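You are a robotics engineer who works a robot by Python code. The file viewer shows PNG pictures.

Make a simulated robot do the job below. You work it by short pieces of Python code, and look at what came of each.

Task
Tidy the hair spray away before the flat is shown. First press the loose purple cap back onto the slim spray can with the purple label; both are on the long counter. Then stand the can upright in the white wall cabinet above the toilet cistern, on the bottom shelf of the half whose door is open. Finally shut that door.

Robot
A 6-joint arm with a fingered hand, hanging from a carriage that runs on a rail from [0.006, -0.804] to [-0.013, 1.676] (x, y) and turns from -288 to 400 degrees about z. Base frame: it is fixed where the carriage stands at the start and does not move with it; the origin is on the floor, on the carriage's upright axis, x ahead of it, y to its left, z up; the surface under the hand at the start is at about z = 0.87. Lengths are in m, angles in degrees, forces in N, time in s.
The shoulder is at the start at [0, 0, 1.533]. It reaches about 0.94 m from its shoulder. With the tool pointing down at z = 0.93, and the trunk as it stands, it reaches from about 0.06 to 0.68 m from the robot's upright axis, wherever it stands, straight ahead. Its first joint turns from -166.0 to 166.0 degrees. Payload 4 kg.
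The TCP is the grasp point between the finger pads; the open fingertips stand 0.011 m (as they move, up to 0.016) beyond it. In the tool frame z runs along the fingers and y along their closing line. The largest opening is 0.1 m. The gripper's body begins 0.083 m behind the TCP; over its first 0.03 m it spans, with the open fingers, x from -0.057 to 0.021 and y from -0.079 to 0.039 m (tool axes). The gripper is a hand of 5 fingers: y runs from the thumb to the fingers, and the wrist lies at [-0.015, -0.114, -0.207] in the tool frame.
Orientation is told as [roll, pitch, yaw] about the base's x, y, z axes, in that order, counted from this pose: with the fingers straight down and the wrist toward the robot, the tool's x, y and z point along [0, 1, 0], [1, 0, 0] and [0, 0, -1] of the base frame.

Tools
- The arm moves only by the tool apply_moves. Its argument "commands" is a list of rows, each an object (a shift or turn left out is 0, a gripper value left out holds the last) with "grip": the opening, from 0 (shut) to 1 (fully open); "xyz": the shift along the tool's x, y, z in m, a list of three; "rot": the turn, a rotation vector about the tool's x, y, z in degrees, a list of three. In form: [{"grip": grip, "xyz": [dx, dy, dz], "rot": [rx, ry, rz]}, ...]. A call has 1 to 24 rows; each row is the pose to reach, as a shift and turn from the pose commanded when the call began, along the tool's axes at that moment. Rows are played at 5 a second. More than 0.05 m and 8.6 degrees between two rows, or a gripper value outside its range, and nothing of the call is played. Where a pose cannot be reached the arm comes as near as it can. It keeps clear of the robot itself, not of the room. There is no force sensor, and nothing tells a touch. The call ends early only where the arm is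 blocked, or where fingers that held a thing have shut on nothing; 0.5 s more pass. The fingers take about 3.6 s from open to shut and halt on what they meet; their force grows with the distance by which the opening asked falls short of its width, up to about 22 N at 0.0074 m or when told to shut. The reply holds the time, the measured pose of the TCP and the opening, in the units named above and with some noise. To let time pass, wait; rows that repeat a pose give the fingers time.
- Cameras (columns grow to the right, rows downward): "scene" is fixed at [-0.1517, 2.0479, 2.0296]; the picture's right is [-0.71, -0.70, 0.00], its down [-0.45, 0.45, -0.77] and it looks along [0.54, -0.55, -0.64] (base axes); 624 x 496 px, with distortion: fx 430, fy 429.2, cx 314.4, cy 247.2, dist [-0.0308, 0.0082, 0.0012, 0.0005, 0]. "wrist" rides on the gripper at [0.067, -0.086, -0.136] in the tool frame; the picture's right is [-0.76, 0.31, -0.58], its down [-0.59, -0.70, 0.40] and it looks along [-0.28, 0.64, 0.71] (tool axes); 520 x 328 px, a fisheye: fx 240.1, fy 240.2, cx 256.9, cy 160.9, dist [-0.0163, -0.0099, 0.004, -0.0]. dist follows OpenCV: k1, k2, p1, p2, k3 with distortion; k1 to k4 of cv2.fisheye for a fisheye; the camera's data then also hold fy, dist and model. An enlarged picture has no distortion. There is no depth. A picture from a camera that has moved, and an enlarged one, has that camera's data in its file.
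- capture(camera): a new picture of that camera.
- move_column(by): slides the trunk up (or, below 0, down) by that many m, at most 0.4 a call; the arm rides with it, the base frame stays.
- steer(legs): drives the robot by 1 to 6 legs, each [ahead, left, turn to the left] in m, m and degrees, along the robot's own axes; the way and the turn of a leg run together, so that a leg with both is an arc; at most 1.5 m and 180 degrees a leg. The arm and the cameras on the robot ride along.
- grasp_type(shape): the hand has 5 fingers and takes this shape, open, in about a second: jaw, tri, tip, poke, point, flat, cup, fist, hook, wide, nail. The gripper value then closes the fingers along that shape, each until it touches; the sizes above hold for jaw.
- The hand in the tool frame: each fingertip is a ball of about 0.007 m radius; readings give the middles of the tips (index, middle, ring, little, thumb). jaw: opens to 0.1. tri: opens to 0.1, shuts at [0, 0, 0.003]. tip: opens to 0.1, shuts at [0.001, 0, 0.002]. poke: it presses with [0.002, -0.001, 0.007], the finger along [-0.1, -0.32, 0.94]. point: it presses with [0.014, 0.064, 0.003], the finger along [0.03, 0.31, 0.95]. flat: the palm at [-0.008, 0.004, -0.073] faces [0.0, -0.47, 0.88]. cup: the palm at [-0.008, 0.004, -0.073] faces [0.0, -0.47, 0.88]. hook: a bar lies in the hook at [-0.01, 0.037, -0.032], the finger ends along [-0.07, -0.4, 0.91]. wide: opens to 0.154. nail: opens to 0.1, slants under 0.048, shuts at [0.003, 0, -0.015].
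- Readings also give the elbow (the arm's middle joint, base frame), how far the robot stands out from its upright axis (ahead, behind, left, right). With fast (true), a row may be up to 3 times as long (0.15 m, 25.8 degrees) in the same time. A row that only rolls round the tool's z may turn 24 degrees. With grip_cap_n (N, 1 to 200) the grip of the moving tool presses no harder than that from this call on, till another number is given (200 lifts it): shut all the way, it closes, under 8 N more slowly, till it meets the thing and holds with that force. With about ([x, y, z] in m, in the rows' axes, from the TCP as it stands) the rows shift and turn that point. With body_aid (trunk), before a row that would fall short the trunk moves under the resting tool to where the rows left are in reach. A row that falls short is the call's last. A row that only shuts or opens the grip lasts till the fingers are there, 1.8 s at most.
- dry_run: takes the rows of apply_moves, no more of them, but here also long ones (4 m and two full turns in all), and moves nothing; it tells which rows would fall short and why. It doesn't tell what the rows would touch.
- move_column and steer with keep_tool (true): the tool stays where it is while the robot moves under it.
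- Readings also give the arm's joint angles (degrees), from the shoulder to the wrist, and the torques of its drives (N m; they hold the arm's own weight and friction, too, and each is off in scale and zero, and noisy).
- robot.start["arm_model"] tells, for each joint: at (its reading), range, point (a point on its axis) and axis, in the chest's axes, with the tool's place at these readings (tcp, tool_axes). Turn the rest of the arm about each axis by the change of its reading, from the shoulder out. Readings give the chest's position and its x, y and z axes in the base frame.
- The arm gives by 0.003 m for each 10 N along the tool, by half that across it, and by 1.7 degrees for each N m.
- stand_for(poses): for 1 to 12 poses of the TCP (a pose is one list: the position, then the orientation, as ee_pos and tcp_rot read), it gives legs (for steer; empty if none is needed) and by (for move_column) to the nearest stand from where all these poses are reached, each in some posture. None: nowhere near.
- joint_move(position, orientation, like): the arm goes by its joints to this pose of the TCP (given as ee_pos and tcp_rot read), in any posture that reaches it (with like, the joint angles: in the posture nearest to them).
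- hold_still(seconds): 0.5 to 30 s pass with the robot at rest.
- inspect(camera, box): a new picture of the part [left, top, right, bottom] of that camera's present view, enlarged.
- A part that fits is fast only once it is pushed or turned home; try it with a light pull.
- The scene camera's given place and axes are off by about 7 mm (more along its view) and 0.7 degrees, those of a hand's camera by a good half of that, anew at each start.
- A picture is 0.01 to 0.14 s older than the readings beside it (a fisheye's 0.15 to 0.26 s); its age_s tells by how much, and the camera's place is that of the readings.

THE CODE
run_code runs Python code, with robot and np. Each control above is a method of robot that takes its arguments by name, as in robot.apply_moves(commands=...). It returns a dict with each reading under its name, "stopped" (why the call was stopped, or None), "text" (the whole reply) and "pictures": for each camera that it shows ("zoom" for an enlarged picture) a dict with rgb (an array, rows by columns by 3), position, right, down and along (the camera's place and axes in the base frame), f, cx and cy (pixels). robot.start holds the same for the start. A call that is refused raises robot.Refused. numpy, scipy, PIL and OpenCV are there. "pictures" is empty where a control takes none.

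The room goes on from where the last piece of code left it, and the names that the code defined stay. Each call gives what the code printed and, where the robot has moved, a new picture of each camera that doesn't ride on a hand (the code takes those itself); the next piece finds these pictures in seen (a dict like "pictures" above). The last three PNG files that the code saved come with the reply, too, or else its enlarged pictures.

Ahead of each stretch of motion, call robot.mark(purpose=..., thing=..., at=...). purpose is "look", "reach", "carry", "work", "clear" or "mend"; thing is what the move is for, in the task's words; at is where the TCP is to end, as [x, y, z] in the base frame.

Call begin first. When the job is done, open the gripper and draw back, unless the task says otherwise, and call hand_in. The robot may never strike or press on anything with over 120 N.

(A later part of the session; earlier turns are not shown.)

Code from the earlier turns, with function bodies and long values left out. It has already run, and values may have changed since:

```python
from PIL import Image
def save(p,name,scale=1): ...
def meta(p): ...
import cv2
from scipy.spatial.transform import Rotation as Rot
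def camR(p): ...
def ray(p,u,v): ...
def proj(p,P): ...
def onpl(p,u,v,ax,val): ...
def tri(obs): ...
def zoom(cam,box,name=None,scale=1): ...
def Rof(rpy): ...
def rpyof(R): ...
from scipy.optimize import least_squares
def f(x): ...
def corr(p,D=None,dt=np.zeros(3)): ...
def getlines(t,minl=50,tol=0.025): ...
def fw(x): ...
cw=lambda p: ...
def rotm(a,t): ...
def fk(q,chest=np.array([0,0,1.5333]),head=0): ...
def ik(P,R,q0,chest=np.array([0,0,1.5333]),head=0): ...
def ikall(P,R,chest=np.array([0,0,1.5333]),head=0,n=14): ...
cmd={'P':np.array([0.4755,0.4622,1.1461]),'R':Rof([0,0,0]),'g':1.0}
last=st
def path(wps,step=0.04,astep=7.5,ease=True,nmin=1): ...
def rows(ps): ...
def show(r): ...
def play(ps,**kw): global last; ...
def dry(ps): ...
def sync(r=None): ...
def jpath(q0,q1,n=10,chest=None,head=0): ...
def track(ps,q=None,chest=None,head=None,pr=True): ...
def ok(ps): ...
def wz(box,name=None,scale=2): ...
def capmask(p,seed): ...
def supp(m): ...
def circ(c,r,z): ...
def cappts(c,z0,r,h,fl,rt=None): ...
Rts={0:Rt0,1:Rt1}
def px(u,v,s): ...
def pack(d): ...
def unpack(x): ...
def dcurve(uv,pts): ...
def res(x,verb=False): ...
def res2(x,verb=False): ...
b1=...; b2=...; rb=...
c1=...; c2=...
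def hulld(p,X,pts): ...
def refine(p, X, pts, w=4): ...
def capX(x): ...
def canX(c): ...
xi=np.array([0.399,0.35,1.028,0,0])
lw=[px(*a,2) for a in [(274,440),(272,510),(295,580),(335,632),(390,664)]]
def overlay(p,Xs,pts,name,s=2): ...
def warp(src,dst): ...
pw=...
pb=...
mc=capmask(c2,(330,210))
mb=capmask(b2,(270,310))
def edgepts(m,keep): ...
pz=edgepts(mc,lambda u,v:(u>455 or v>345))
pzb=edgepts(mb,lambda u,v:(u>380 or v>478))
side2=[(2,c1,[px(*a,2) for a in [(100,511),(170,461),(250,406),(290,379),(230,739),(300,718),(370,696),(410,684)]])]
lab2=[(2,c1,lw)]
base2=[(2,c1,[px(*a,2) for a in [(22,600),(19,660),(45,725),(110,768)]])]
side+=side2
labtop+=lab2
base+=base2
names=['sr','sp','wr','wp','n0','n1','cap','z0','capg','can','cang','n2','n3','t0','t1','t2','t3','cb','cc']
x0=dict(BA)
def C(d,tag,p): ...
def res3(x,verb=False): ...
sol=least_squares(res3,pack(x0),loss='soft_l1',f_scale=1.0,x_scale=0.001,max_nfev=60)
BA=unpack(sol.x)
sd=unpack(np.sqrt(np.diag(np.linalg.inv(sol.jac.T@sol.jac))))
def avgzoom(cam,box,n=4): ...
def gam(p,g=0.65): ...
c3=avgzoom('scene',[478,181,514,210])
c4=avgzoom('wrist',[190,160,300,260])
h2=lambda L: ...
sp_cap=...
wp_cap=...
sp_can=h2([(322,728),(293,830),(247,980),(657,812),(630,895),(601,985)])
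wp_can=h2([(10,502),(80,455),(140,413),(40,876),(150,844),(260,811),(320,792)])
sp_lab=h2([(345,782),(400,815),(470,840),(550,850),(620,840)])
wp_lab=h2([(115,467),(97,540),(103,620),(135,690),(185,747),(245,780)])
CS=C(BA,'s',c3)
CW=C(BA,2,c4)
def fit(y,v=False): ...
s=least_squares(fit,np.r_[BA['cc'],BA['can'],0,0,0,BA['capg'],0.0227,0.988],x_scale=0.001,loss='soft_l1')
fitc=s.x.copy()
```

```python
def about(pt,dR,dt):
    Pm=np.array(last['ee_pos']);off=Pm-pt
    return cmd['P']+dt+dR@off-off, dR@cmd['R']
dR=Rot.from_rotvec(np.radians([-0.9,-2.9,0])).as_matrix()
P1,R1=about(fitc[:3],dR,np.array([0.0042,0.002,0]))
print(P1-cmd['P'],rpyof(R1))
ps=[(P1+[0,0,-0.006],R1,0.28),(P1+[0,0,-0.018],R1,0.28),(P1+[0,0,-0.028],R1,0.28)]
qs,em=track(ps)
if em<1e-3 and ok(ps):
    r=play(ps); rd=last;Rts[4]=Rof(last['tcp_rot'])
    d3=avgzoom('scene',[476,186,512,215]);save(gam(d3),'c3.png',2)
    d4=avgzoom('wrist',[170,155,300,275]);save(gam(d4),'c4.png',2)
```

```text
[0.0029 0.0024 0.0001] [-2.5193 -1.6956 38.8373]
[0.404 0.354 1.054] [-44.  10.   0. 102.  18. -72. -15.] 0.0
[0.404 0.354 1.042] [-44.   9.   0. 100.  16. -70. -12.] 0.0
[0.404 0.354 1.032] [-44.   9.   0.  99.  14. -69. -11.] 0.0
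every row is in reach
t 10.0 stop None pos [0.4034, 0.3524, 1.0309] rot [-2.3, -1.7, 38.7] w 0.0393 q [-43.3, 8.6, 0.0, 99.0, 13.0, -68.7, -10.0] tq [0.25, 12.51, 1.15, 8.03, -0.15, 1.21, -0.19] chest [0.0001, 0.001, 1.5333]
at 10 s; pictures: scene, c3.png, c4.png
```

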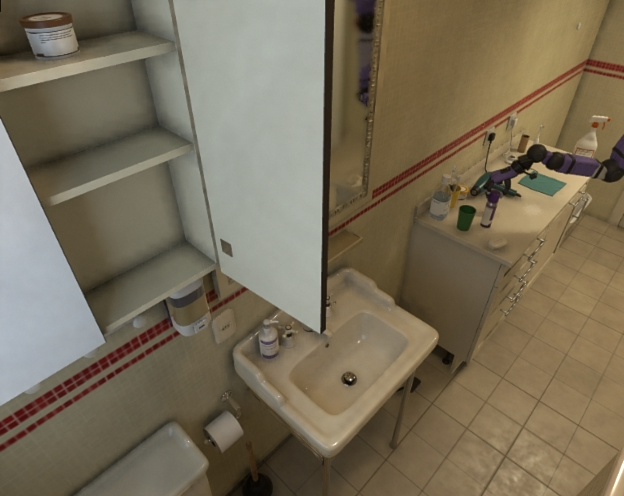

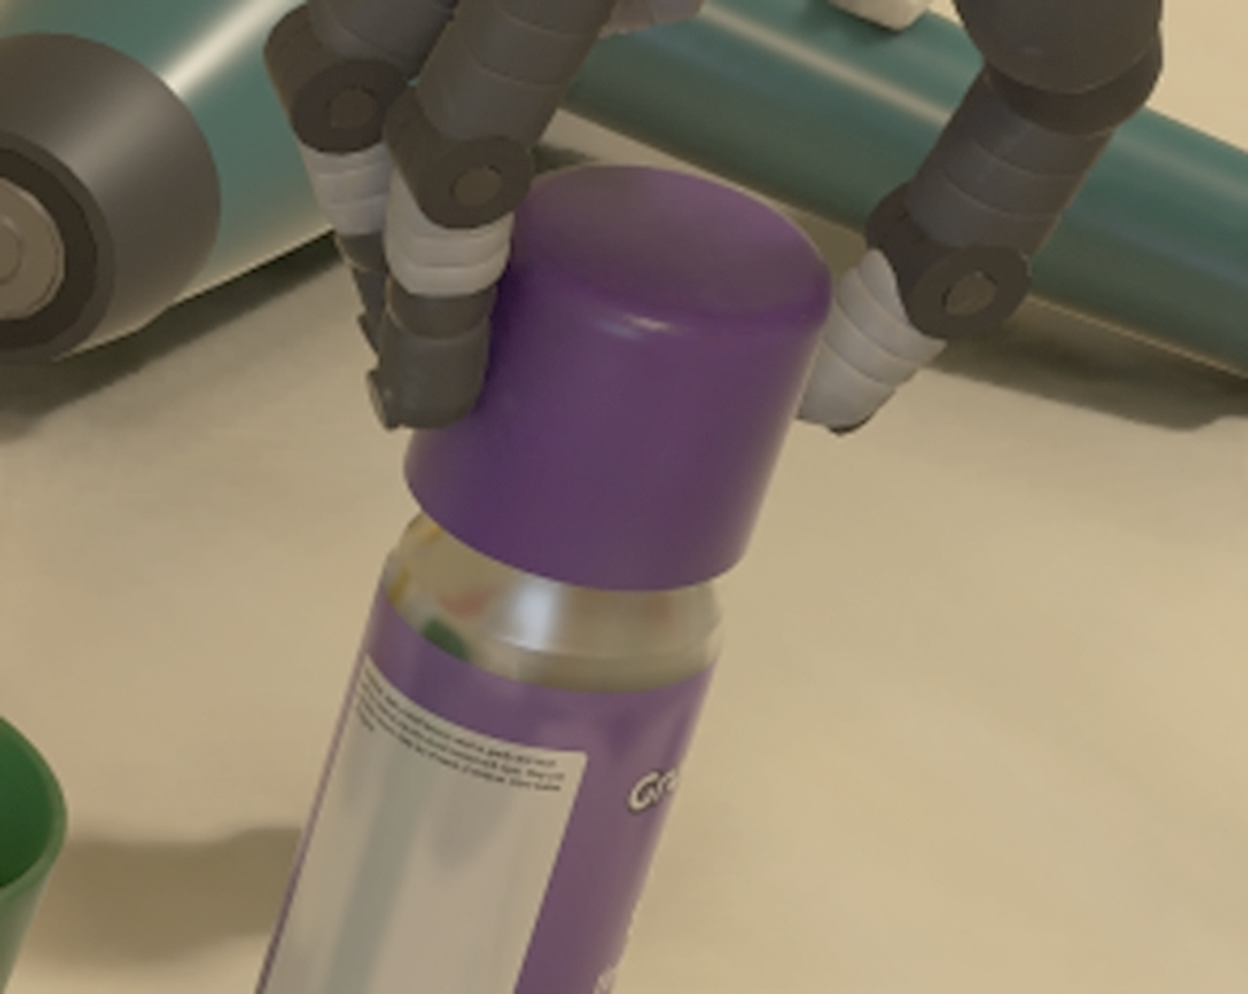

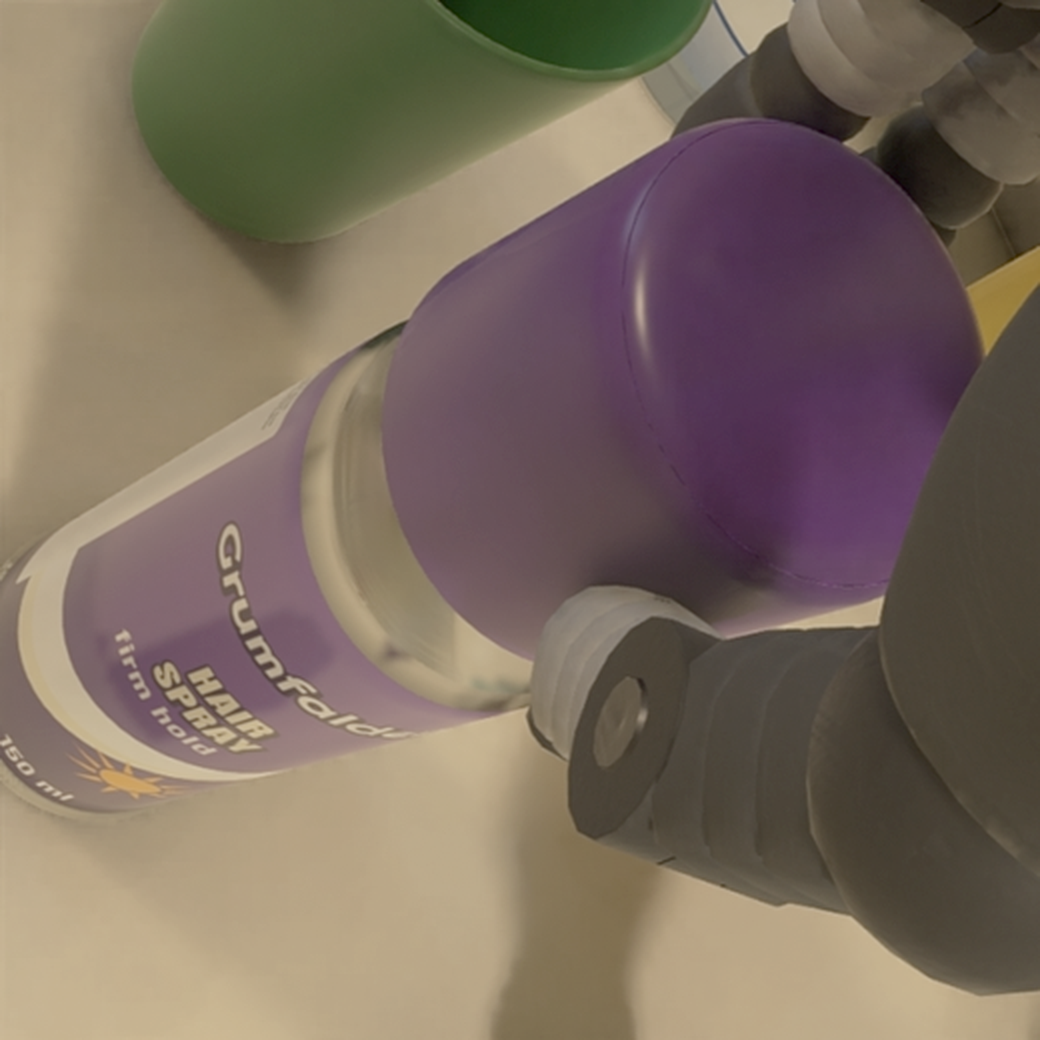

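```python
sp_cap=h2([(560,170),(620,164),(700,175),(770,207),(815,250),(832,292),(810,385),(780,470),(750,550),(715,580),(650,591),(580,585),(510,566),(445,528),(405,470),(413,435)])
wp_cap=h2([(383,430),(393,360),(420,305),(460,266),(540,217),(620,170),(680,135),(750,118),(830,138),(900,188),(965,290),(982,345),(393,500),(422,568),(470,625),(520,656),(780,626),(860,603)])
sp_can=h2([(381,580),(345,700),(300,850),(260,982),(718,660),(685,765),(650,875),(615,985)])
wp_can=h2([(90,512),(200,442),(310,376),(220,790),(320,761),(420,733),(490,714)])
sp_lab=h2([(405,625),(460,660),(530,683),(610,692),(680,682)])
wp_lab=h2([(318,405),(301,480),(310,555),(345,630),(395,682),(450,707)])
CS=C(BA,'s',d3);CW=C(BA,4,d4)
y0=fitc.copy();y0[:5]=[0.401,0.3515,1.003,0,0]
s=least_squares(fit,y0,x_scale=0.001,loss='soft_l1')
fit(s.x,True);print(s.x,np.degrees(s.x[3:5]))
print('offset can-cap',s.x[5:7]-s.x[:2],'drop to label top',s.x[2]-s.x[15]); fitd=s.x.copy()
```

```text
[-0.7 -0.3  0.   0.1  0.1 -0.6 -0.6  0.5  0.2  0.7 -0.3 -0.3 -0.8 -0.4
 -0.2 -0.5  0.3 -0.2]
[ 0.1 -0.3  0.6 -0.1 -0.9 -0.1  2.8  3.   2.5  2.   0.4 -0.   0.6  0.1
  0.2 -0.2]
[-1.3 -0.1 -0.5  1.2 -0.3 -1.3 -1.7]
[ 0.1  0.2  0.2  0.4 -0.6 -0.3 -0.3 -0.2]
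[1.  1.  0.7 0.7 1.2 0.4]
[ 0.7 -0.7 -1.5 -1.6 -0.9]
[-0.2  0.2 -0.6]
[ 0.4016  0.353   1.0052  0.0025 -0.0424  0.4006  0.3515 -0.0007  0.0006
 -0.0017  0.0235  0.043   0.0053  0.023   0.0232  0.9866] [ 0.1448 -2.4304]
offset can-cap [-0.001  -0.0015] drop to label top 0.018672594486068506
at 10 s; pictures: none, as the robot has not moved
```

```python
dR=Rot.from_rotvec(np.radians([0,1.1,0])).as_matrix()
P2,R2=about(fitd[:3],dR,np.array([-0.0007,-0.0013,0]))
robot.mark(purpose='work',thing='purple cap',at=(P2+[0,0,-0.018]).tolist())
ps=[(P2+[0,0,-d],R2,0.25) for d in (0.003,0.007,0.010,0.013,0.016,0.018)]
if ok(ps):
    r=play(ps); print(cmd['P'],r['fingertips'])
    e3=avgzoom('scene',[476,186,512,215]);save(gam(e3),'c3.png',2)
    e4=avgzoom('wrist',[170,155,300,275]);save(gam(e4),'c4.png',2)
```

```text
every row is in reach
t 11.7 stop None pos [0.404, 0.3524, 1.0175] rot [-1.8, -1.2, 38.9] w 0.0378 q [-42.2, 8.5, 0.0, 96.9, 9.1, -67.0, -6.8] tq [0.63, 10.07, 0.95, 3.71, -0.19, 0.17, -0.17] chest [0.0003, 0.0012, 1.5334]
[0.4034 0.3523 1.014 ] [[0.0087, 0.0268, 0.0037], [-0.0101, 0.025, 0.0047], [-0.0229, -0.0193, -0.0551], [-0.0322, -0.0173, -0.0631], [-0.0002, -0.0287, 0.0017]]
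at 12 s; pictures: scene, c3.png, c4.png
```

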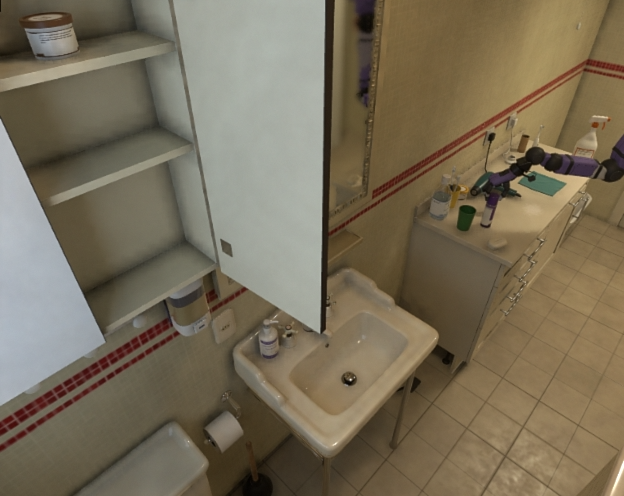

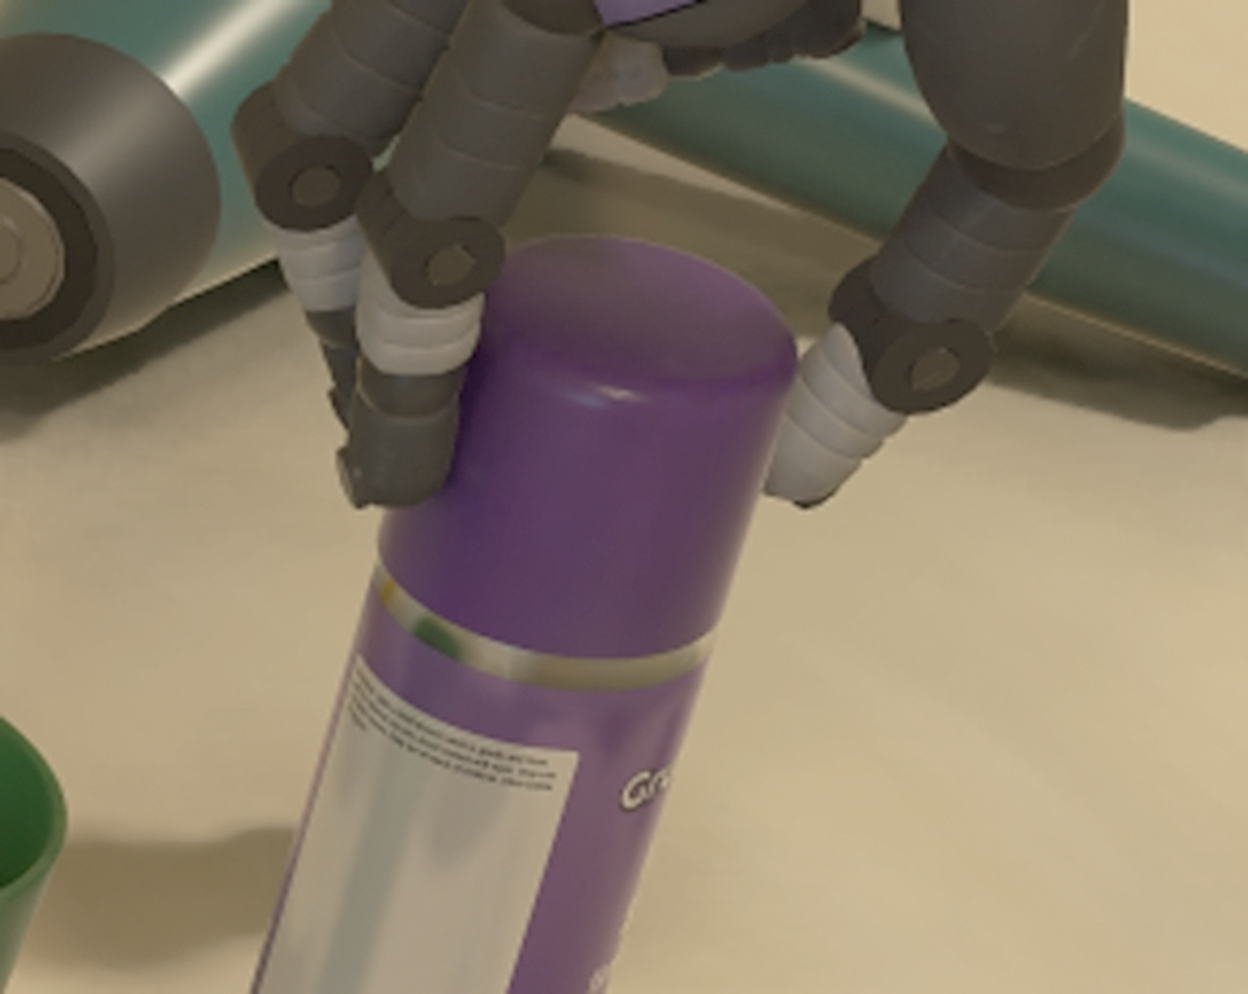

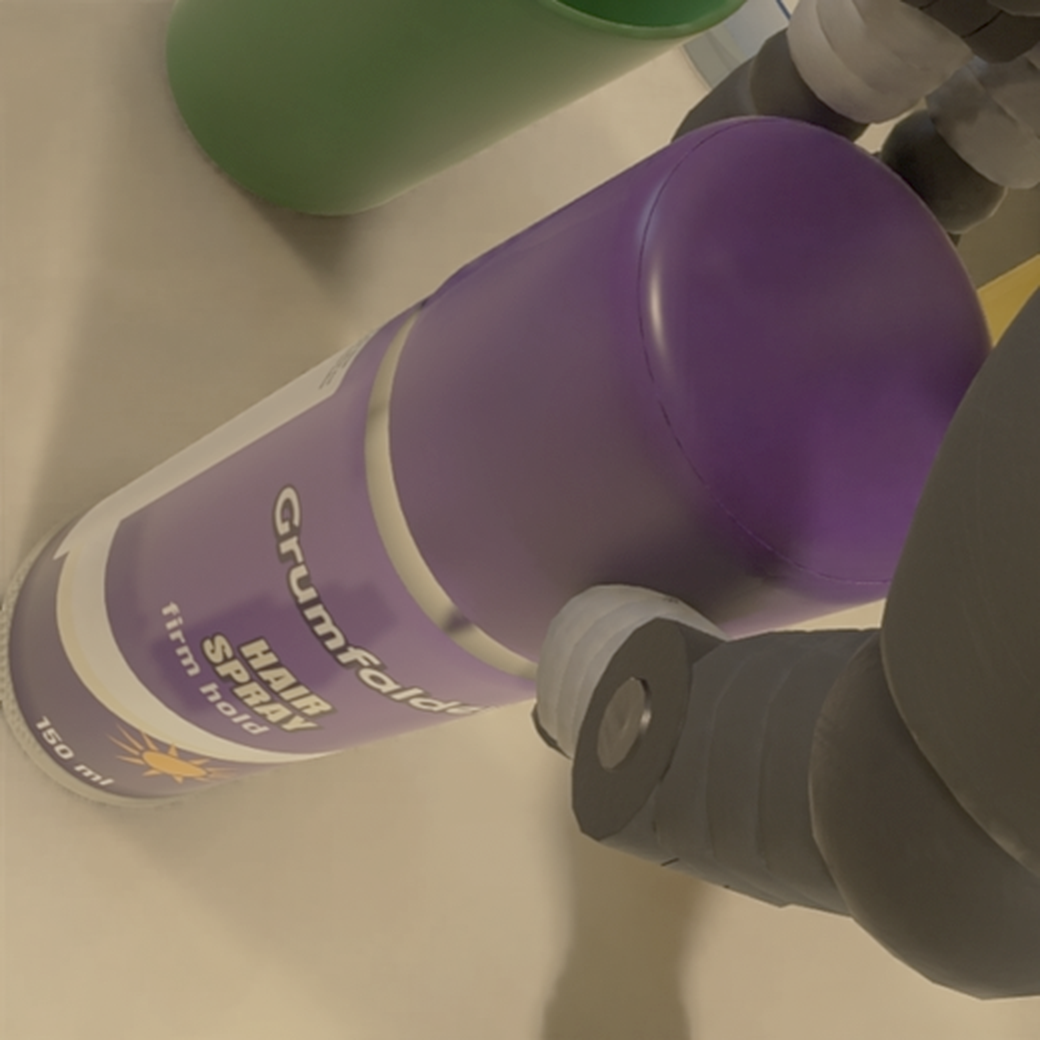

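```python
P3=cmd['P'].copy()
ps=[(P3+np.array([-0.0016,-0.0008,-0.006])*u,R2,0.2) for u in (0.35,0.7,1.0)]
r=play(ps); print(cmd['P'],r['fingertips'])
f3=avgzoom('scene',[476,186,512,215]);save(gam(f3),'c3.png',2)
f4=avgzoom('wrist',[170,155,300,275]);save(gam(f4),'c4.png',2)
f5=avgzoom('scene',[462,185,522,235])
```

```text
t 12.6 stop None pos [0.4044, 0.3519, 1.0155] rot [-1.8, -1.5, 38.8] w 0.0377 q [-42.3, 8.2, 0.0, 96.8, 9.2, -66.5, -6.7] tq [0.04, 6.47, 1.64, 1.36, -0.29, -0.45, -0.1] chest [0.0004, 0.0012, 1.5334]
[0.4018 0.3515 1.008 ] [[0.0079, 0.0258, 0.0037], [-0.0102, 0.0237, 0.0042], [-0.0229, -0.0193, -0.0551], [-0.0322, -0.0173, -0.0631], [-0.0002, -0.0287, 0.0017]]
at 13 s; pictures: scene, c3.png, c4.png
```

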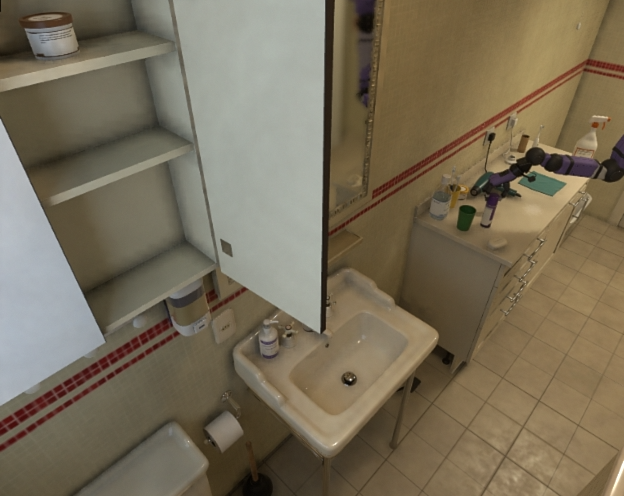

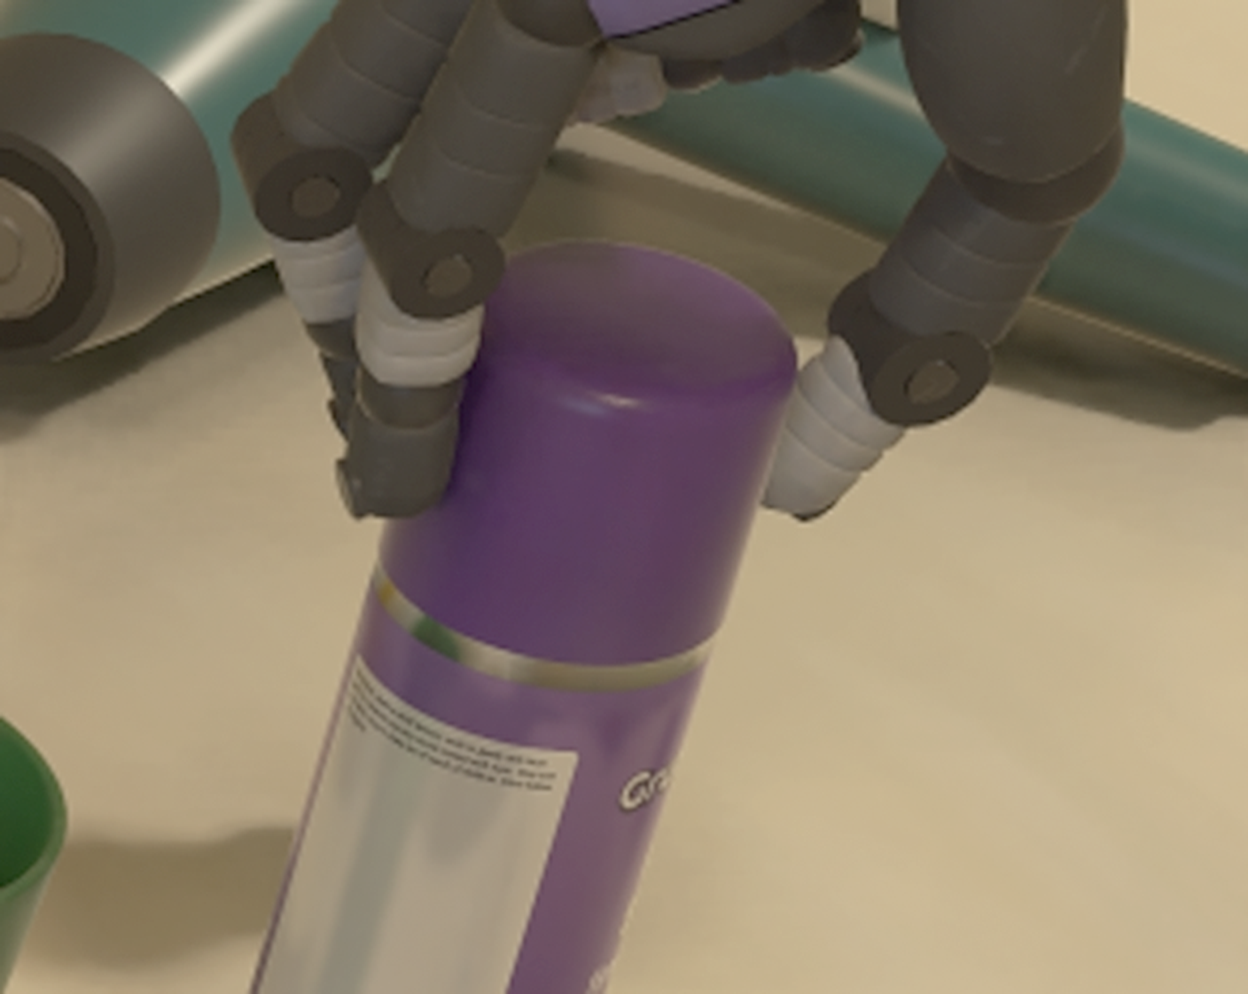

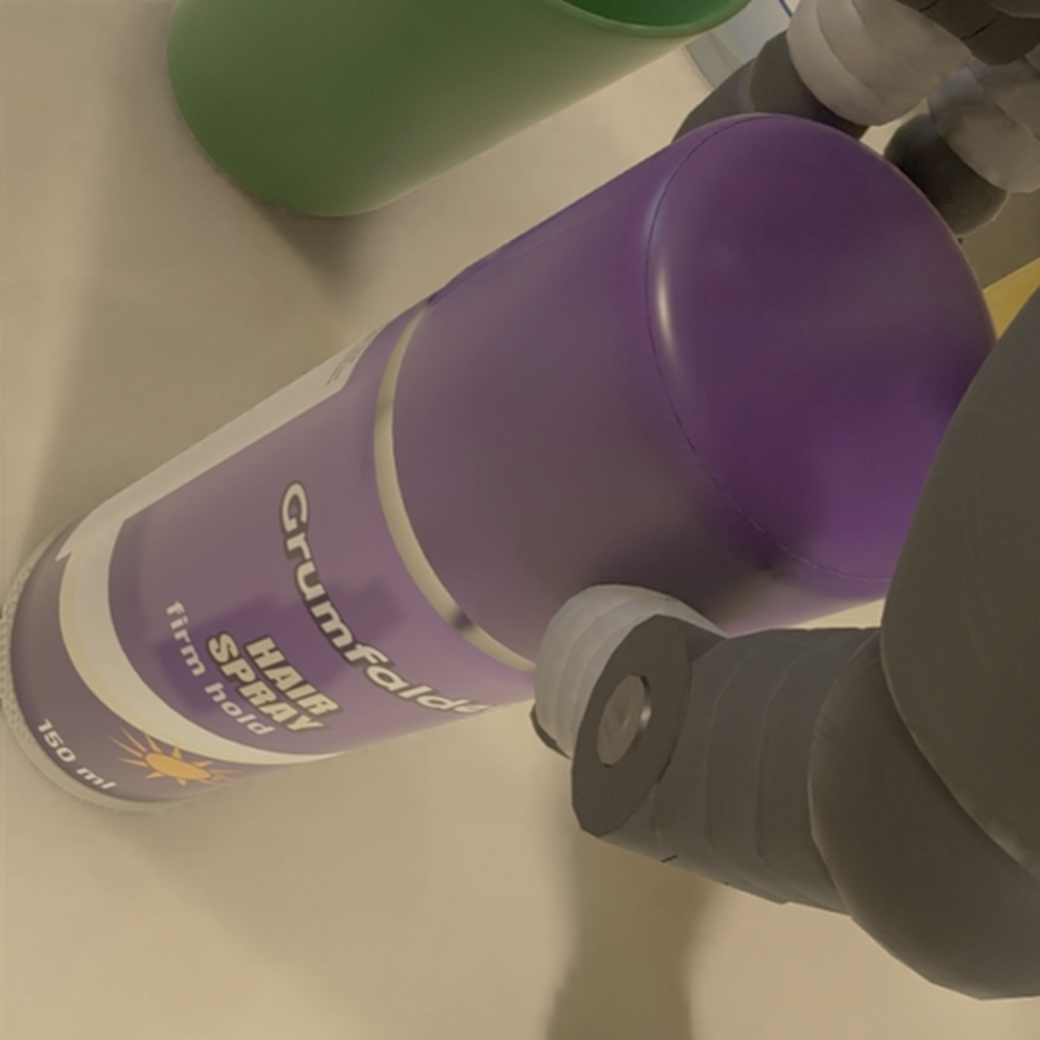

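```python
P4=cmd['P'].copy()
ps=[(P4+np.array([-0.0013,-0.0005,-0.005])*u,R2,0.2) for u in (0.5,1.0)]
r=play(ps); print(cmd['P'],r['fingertips'])
g3=avgzoom('scene',[476,186,512,215]);save(gam(g3),'c3.png',2)
g4=avgzoom('wrist',[170,155,300,275]);save(gam(g4),'c4.png',2)
def band(p,u=305):
    a=p['rgb'][280:370,u-4:u+5].astype(float).mean(1);g=a[:,1]-a[:,2];th=(g.max()+np.median(g[:15]))/2
    i=np.nonzero(g>th)[0];return 280+i[0]-(g[i[0]]-th)/(g[i[0]]-g[i[0]-1]),280+i[-1]+(g[i[-1]]-th)/(g[i[-1]]-g[i[-1]+1])
for p in (e3,f3,g3): print(band(p))
```

```text
t 13.3 stop None pos [0.4043, 0.3516, 1.0127] rot [-1.8, -1.7, 38.8] w 0.0378 q [-42.3, 8.0, 0.0, 96.6, 9.0, -65.7, -6.5] tq [0.13, 1.54, 1.07, -1.67, -0.24, -1.13, -0.21] chest [0.0005, -0.0002, 1.5327]
[0.4005 0.351  1.003 ] [[0.0078, 0.026, 0.0046], [-0.0099, 0.0243, 0.0032], [-0.0229, -0.0193, -0.0551], [-0.0322, -0.0173, -0.0631], [-0.0002, -0.0287, 0.0017]]
(np.float64(329.02197802197804), np.float64(345.14285714285717))
(np.float64(332.2938144329897), np.float64(345.43888888888887))
(np.float64(332.30927835051546), np.float64(345.54761904761904))
at 13 s; pictures: scene, c3.png, c4.png
```

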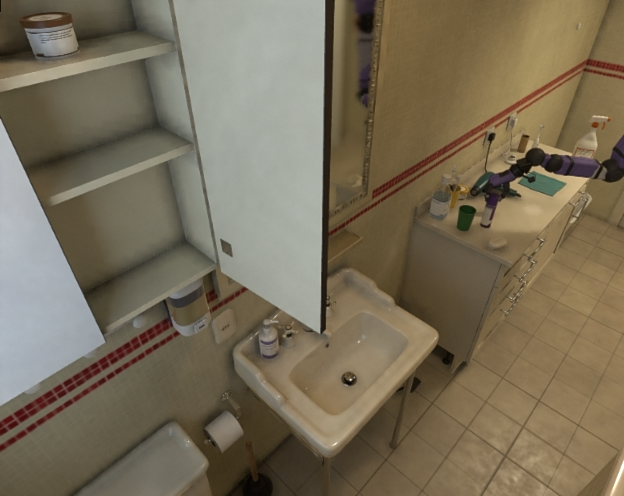

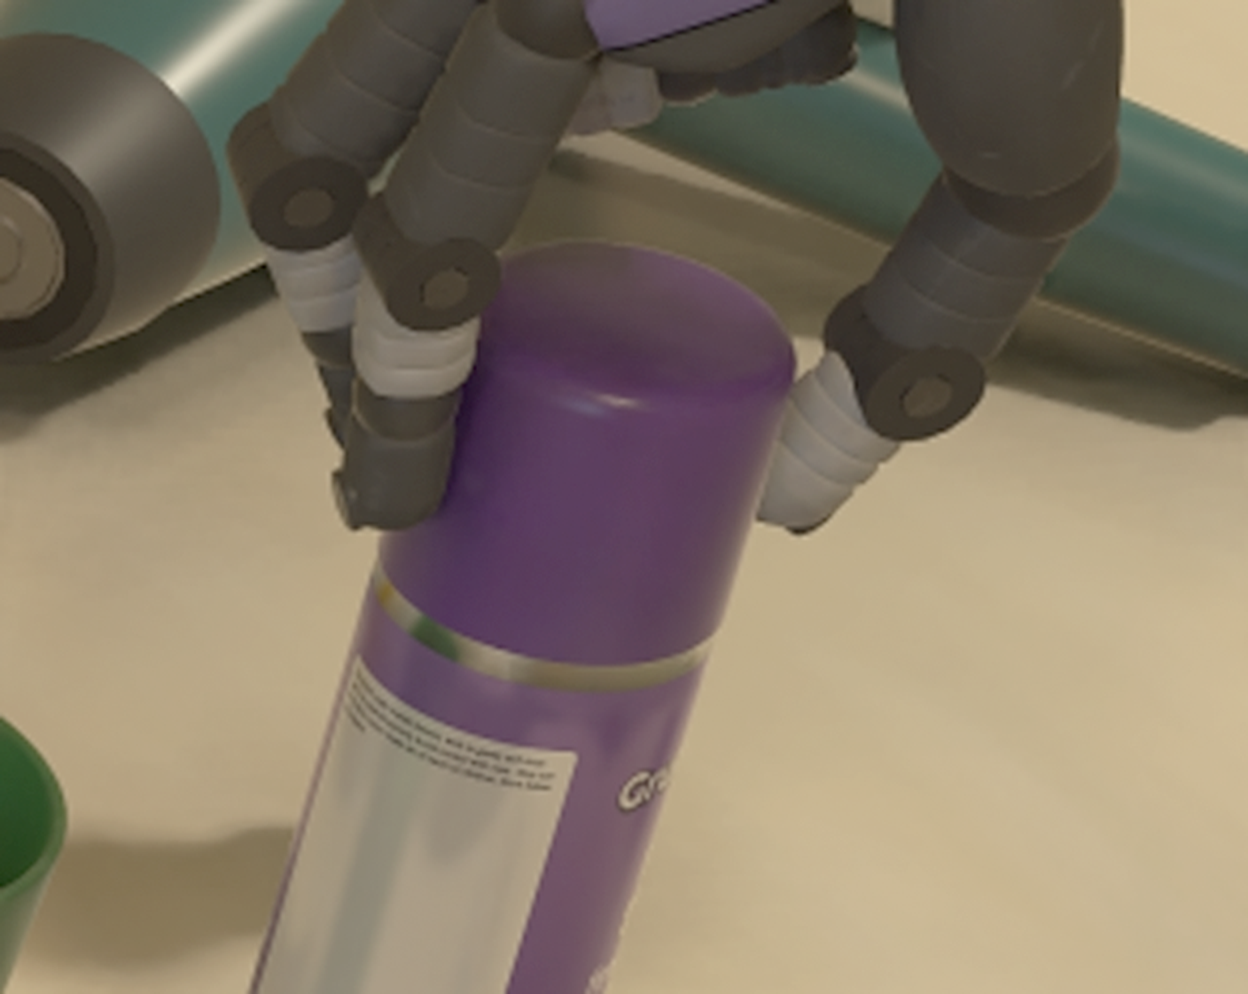

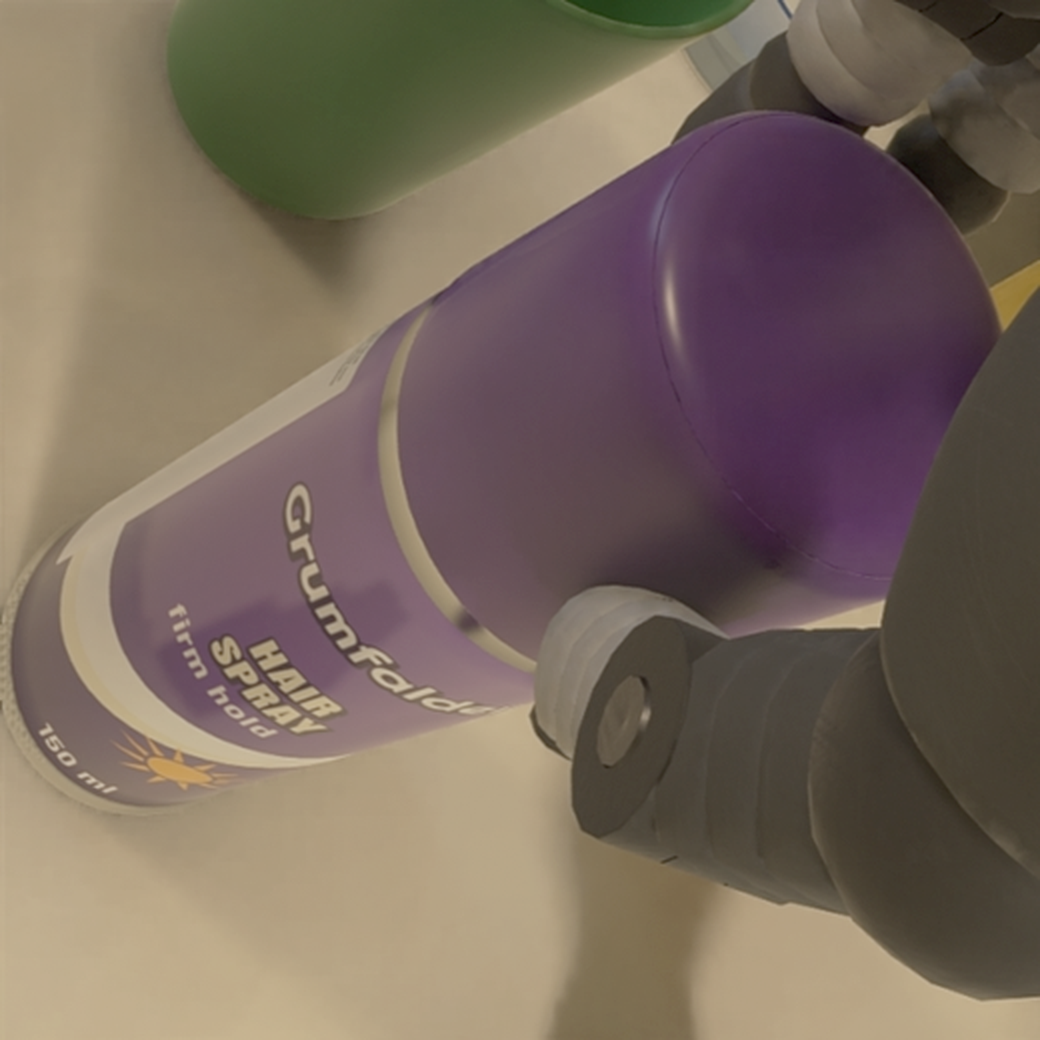

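```python
h0=avgzoom('scene',[462,185,522,235])
Pn=np.array([0.4045,0.3527,1.014])
robot.mark(purpose='work',thing='purple cap',at=(Pn+[0,0,0.008]).tolist())
ps=[((cmd['P']+Pn)/2,R2,0.2),(Pn,R2,0.2),(Pn+[0,0,0.004],R2,0.2),(Pn+[0,0,0.008],R2,0.2)]
r=play(ps); print(cmd['P'],r['fingertips'])
h1=avgzoom('scene',[462,185,522,235])
Image.fromarray(np.hstack([gam(h0)['rgb'][:,130:480],gam(h1)['rgb'][:,130:480]])).resize((1400,994),Image.LANCZOS).save('cmp.png')
h4=avgzoom('wrist',[150,155,300,285]);save(gam(h4),'c4.png',2)
```

```text
t 14.6 stop None pos [0.4046, 0.3518, 1.0217] rot [-1.9, -1.1, 38.7] w 0.0378 q [-42.2, 8.7, 0.0, 97.3, 9.6, -67.7, -7.3] tq [0.73, 14.98, 1.06, 7.74, -0.19, 1.19, -0.12] chest [0.0002, -0.0004, 1.5333]
[0.4045 0.3527 1.022 ] [[0.0089, 0.0277, 0.0038], [-0.0086, 0.0259, 0.0036], [-0.0229, -0.0193, -0.0551], [-0.0322, -0.0173, -0.0631], [0.001, -0.029, 0.0026]]
at 15 s; pictures: scene, cmp.png, c4.png
```

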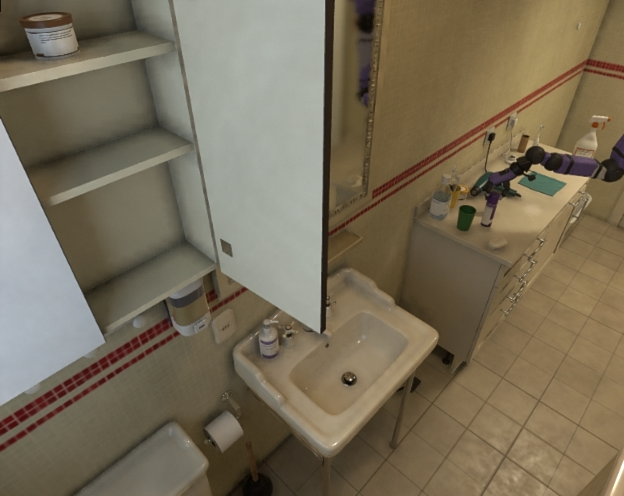

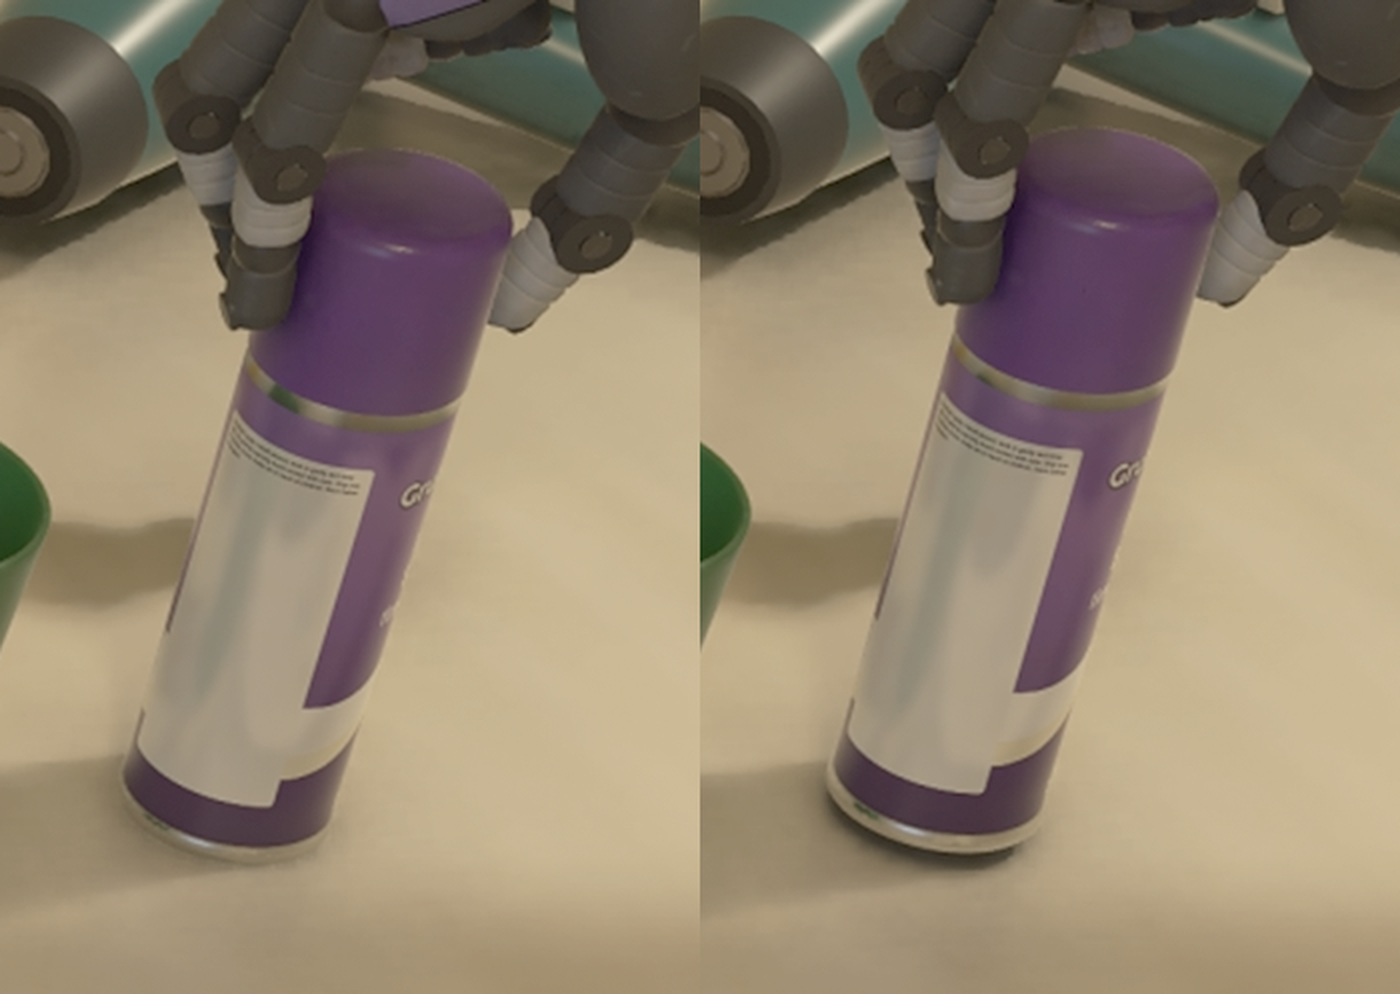

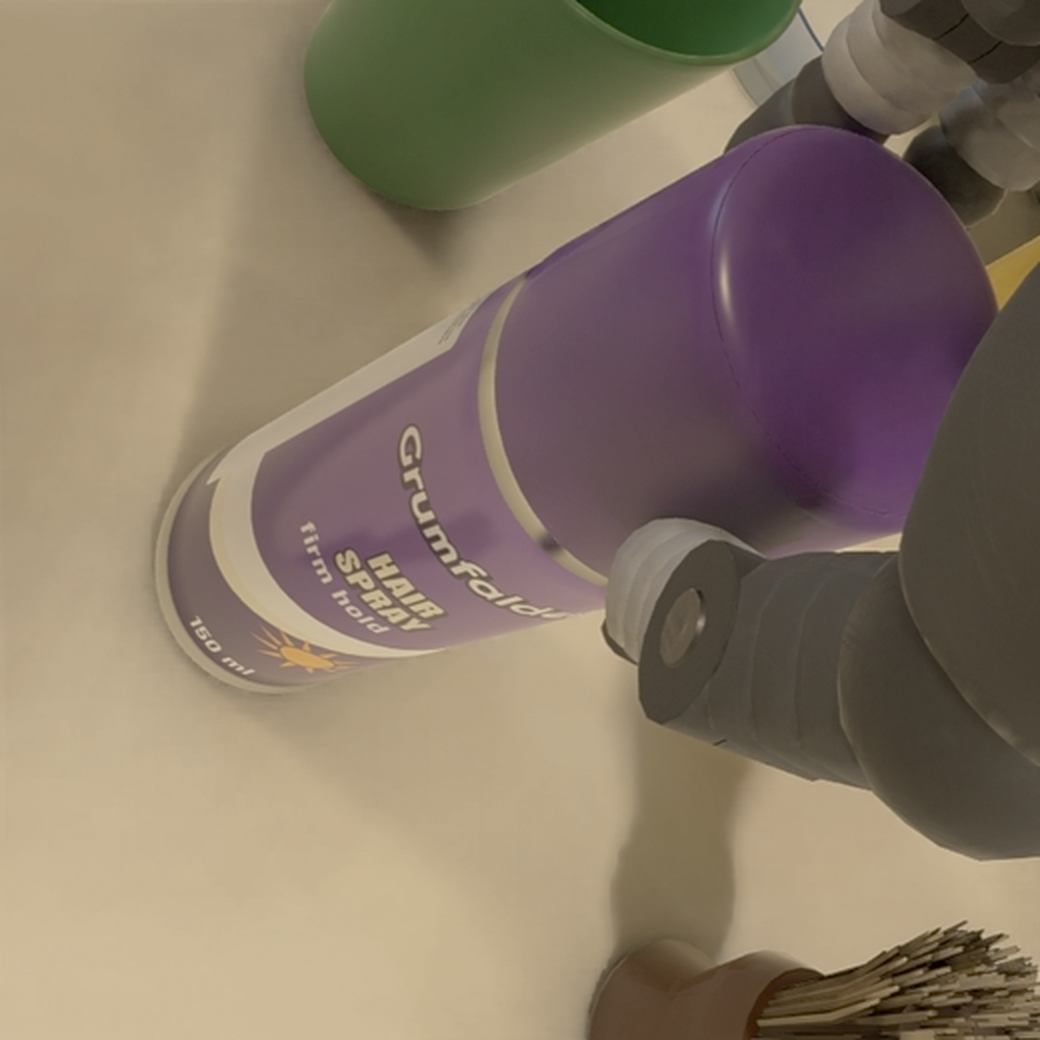

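```python
def Rside(psi,phi,roll=0):
    a,b=np.radians([psi,phi]);z=np.array([np.cos(a)*np.cos(b),np.sin(a)*np.cos(b),-np.sin(b)]);y=np.array([np.sin(a),-np.cos(a),0]);
    return np.c_[np.cross(y,z),y,z]@Rot.from_euler('z',roll,degrees=True).as_matrix()
for phi in (10,20,30):
    for psi in (45,55,65):
        print('counter',phi,psi,[q.round(0) for q in ikall(np.array([0.402,0.353,0.962]),Rside(psi,phi),n=6)])
for phi in (10,20,30):
    for h in (1.533,1.64):
        for psi in (20,35,50):
            q,e=ik(np.array([0.595,1.81,1.47]),Rside(psi,phi),[-15,30,0,100,0,-50,80],np.array([-0.013,1.67,h]));print('cab',phi,h,psi,q.round(0),round(e,4))
        for z in (1.15,1.3):
            q,e=ik(np.array([0.08,0.45,z]),Rside(115,phi),[-80,0,0,120,0,-50,80],np.array([0,0,h]));print('   transit',z,q.round(0),round(e,4))
Rts[5]=Rof(last['tcp_rot'])
k1,_=wz([60,0,260,60],'k1.png'); k2=zoom('scene',[470,90,624,230],'k2.png',1.5)
```

```text
counter 10 45 [array([-71.,  13.,   0.,  41.,  63.,   9., 116.])]
counter 10 55 [array([-63.,   4.,   0.,  56.,  46.,  13., 105.])]
counter 10 65 [array([-52.,  -1.,   0.,  64.,  25.,  17.,  95.])]
counter 20 45 [array([109., -55.,   0.,  52., -71., -24., -23.]), array([-70.,   8.,   0.,  58.,  60.,  -4.,  99.])]
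counter 20 55 [array([-62.,   1.,   0.,  68.,  44.,  -1.,  93.])]
counter 20 65 [array([-52.,  -3.,   0.,  74.,  25.,   2.,  86.]), array([120., -57.,   0.,  62., -70., -56., -26.])]
counter 30 45 [array([111., -64.,   0.,  65., -65., -23., -29.]), array([-69.,   7.,   0.,  67.,  60., -16.,  86.])]
counter 30 55 [array([-62.,   1.,   0.,  75.,  45., -14.,  82.]), array([115., -64.,   0.,  70., -65., -38., -30.])]
counter 30 65 [array([-53.,  -4.,   0.,  81.,  27., -12.,  77.]), array([121., -65.,   0.,  74., -62., -53., -37.])]
cab 10 1.533 20 [-36.  39.   0. 116.  81. -36.  19.] 0.0
cab 10 1.533 35 [-28.  34.   0. 123.  68. -57.  25.] 0.0
cab 10 1.533 50 [ -3.  29.   0. 124. -27. -69. 108.] 0.0
   transit 1.15 [-71. -22.   0. 118.  -7. -14.  85.] 0.0
   transit 1.3 [-70. -16.   0. 141. -10. -42.  90.] 0.0
cab 10 1.64 20 [-35.  24.   0. 112.  68. -32.  42.] 0.0
cab 10 1.64 35 [-25.  17.   0. 119.  41. -47.  55.] 0.0
cab 10 1.64 50 [ -6.  15.   0. 119. -10. -52.  91.] 0.0
   transit 1.15 [-71. -19.   0.  97.  -6.   4.  83.] 0.0
   transit 1.3 [-71. -22.   0. 125.  -7. -21.  86.] 0.0
cab 20 1.533 20 [-35.  41.   0. 114.  84. -38.  11.] 0.0215
cab 20 1.533 35 [-28.  41.   0. 120.  84. -59.   3.] 0.0119
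cab 20 1.533 50 [-16.  35.   0. 123.  41. -83.  39.] 0.0
   transit 1.15 [-74. -21.   0. 124.  -3. -28.  78.] 0.0
   transit 1.3 [-72. -11.   0. 144.  -8. -59.  83.] 0.0
cab 20 1.64 20 [-36.  31.   0. 111.  81. -38.  23.] 0.0
cab 20 1.64 35 [-27.  25.   0. 119.  61. -55.  31.] 0.0
cab 20 1.64 50 [ -7.  19.   0. 121. -11. -65.  86.] 0.0
   transit 1.15 [-74. -20.   0. 104.  -2. -10.  77.] 0.0
   transit 1.3 [-73. -20.   0. 130.  -3. -36.  79.] 0.0
cab 30 1.533 20 [ -11.   47.    0.  115.  -73. -115.  156.] 0.0214
cab 30 1.533 35 [  -8.   44.    0.  119.  -60. -105.  136.] 0.0
cab 30 1.533 50 [ -9.  38.   0. 122.  -4. -94.  75.] 0.0
   transit 1.15 [-78. -19.   0. 128.   5. -42.  69.] 0.0
   transit 1.3 [-61.   0.   0. 147. -54. -76. 118.] 0.0002
cab 30 1.64 20 [-35.  34.   0. 109.  84. -40.  14.] 0.0198
cab 30 1.64 35 [-29.  34.   0. 116.  84. -58.   3.] 0.0036
cab 30 1.64 50 [-14.  25.   0. 120.  24. -78.  50.] 0.0
   transit 1.15 [-78. -20.   0. 110.   4. -24.  71.] 0.0
   transit 1.3 [-79. -16.   0. 134.   7. -51.  67.] 0.0
at 15 s; pictures: k1.png, k2.png
```

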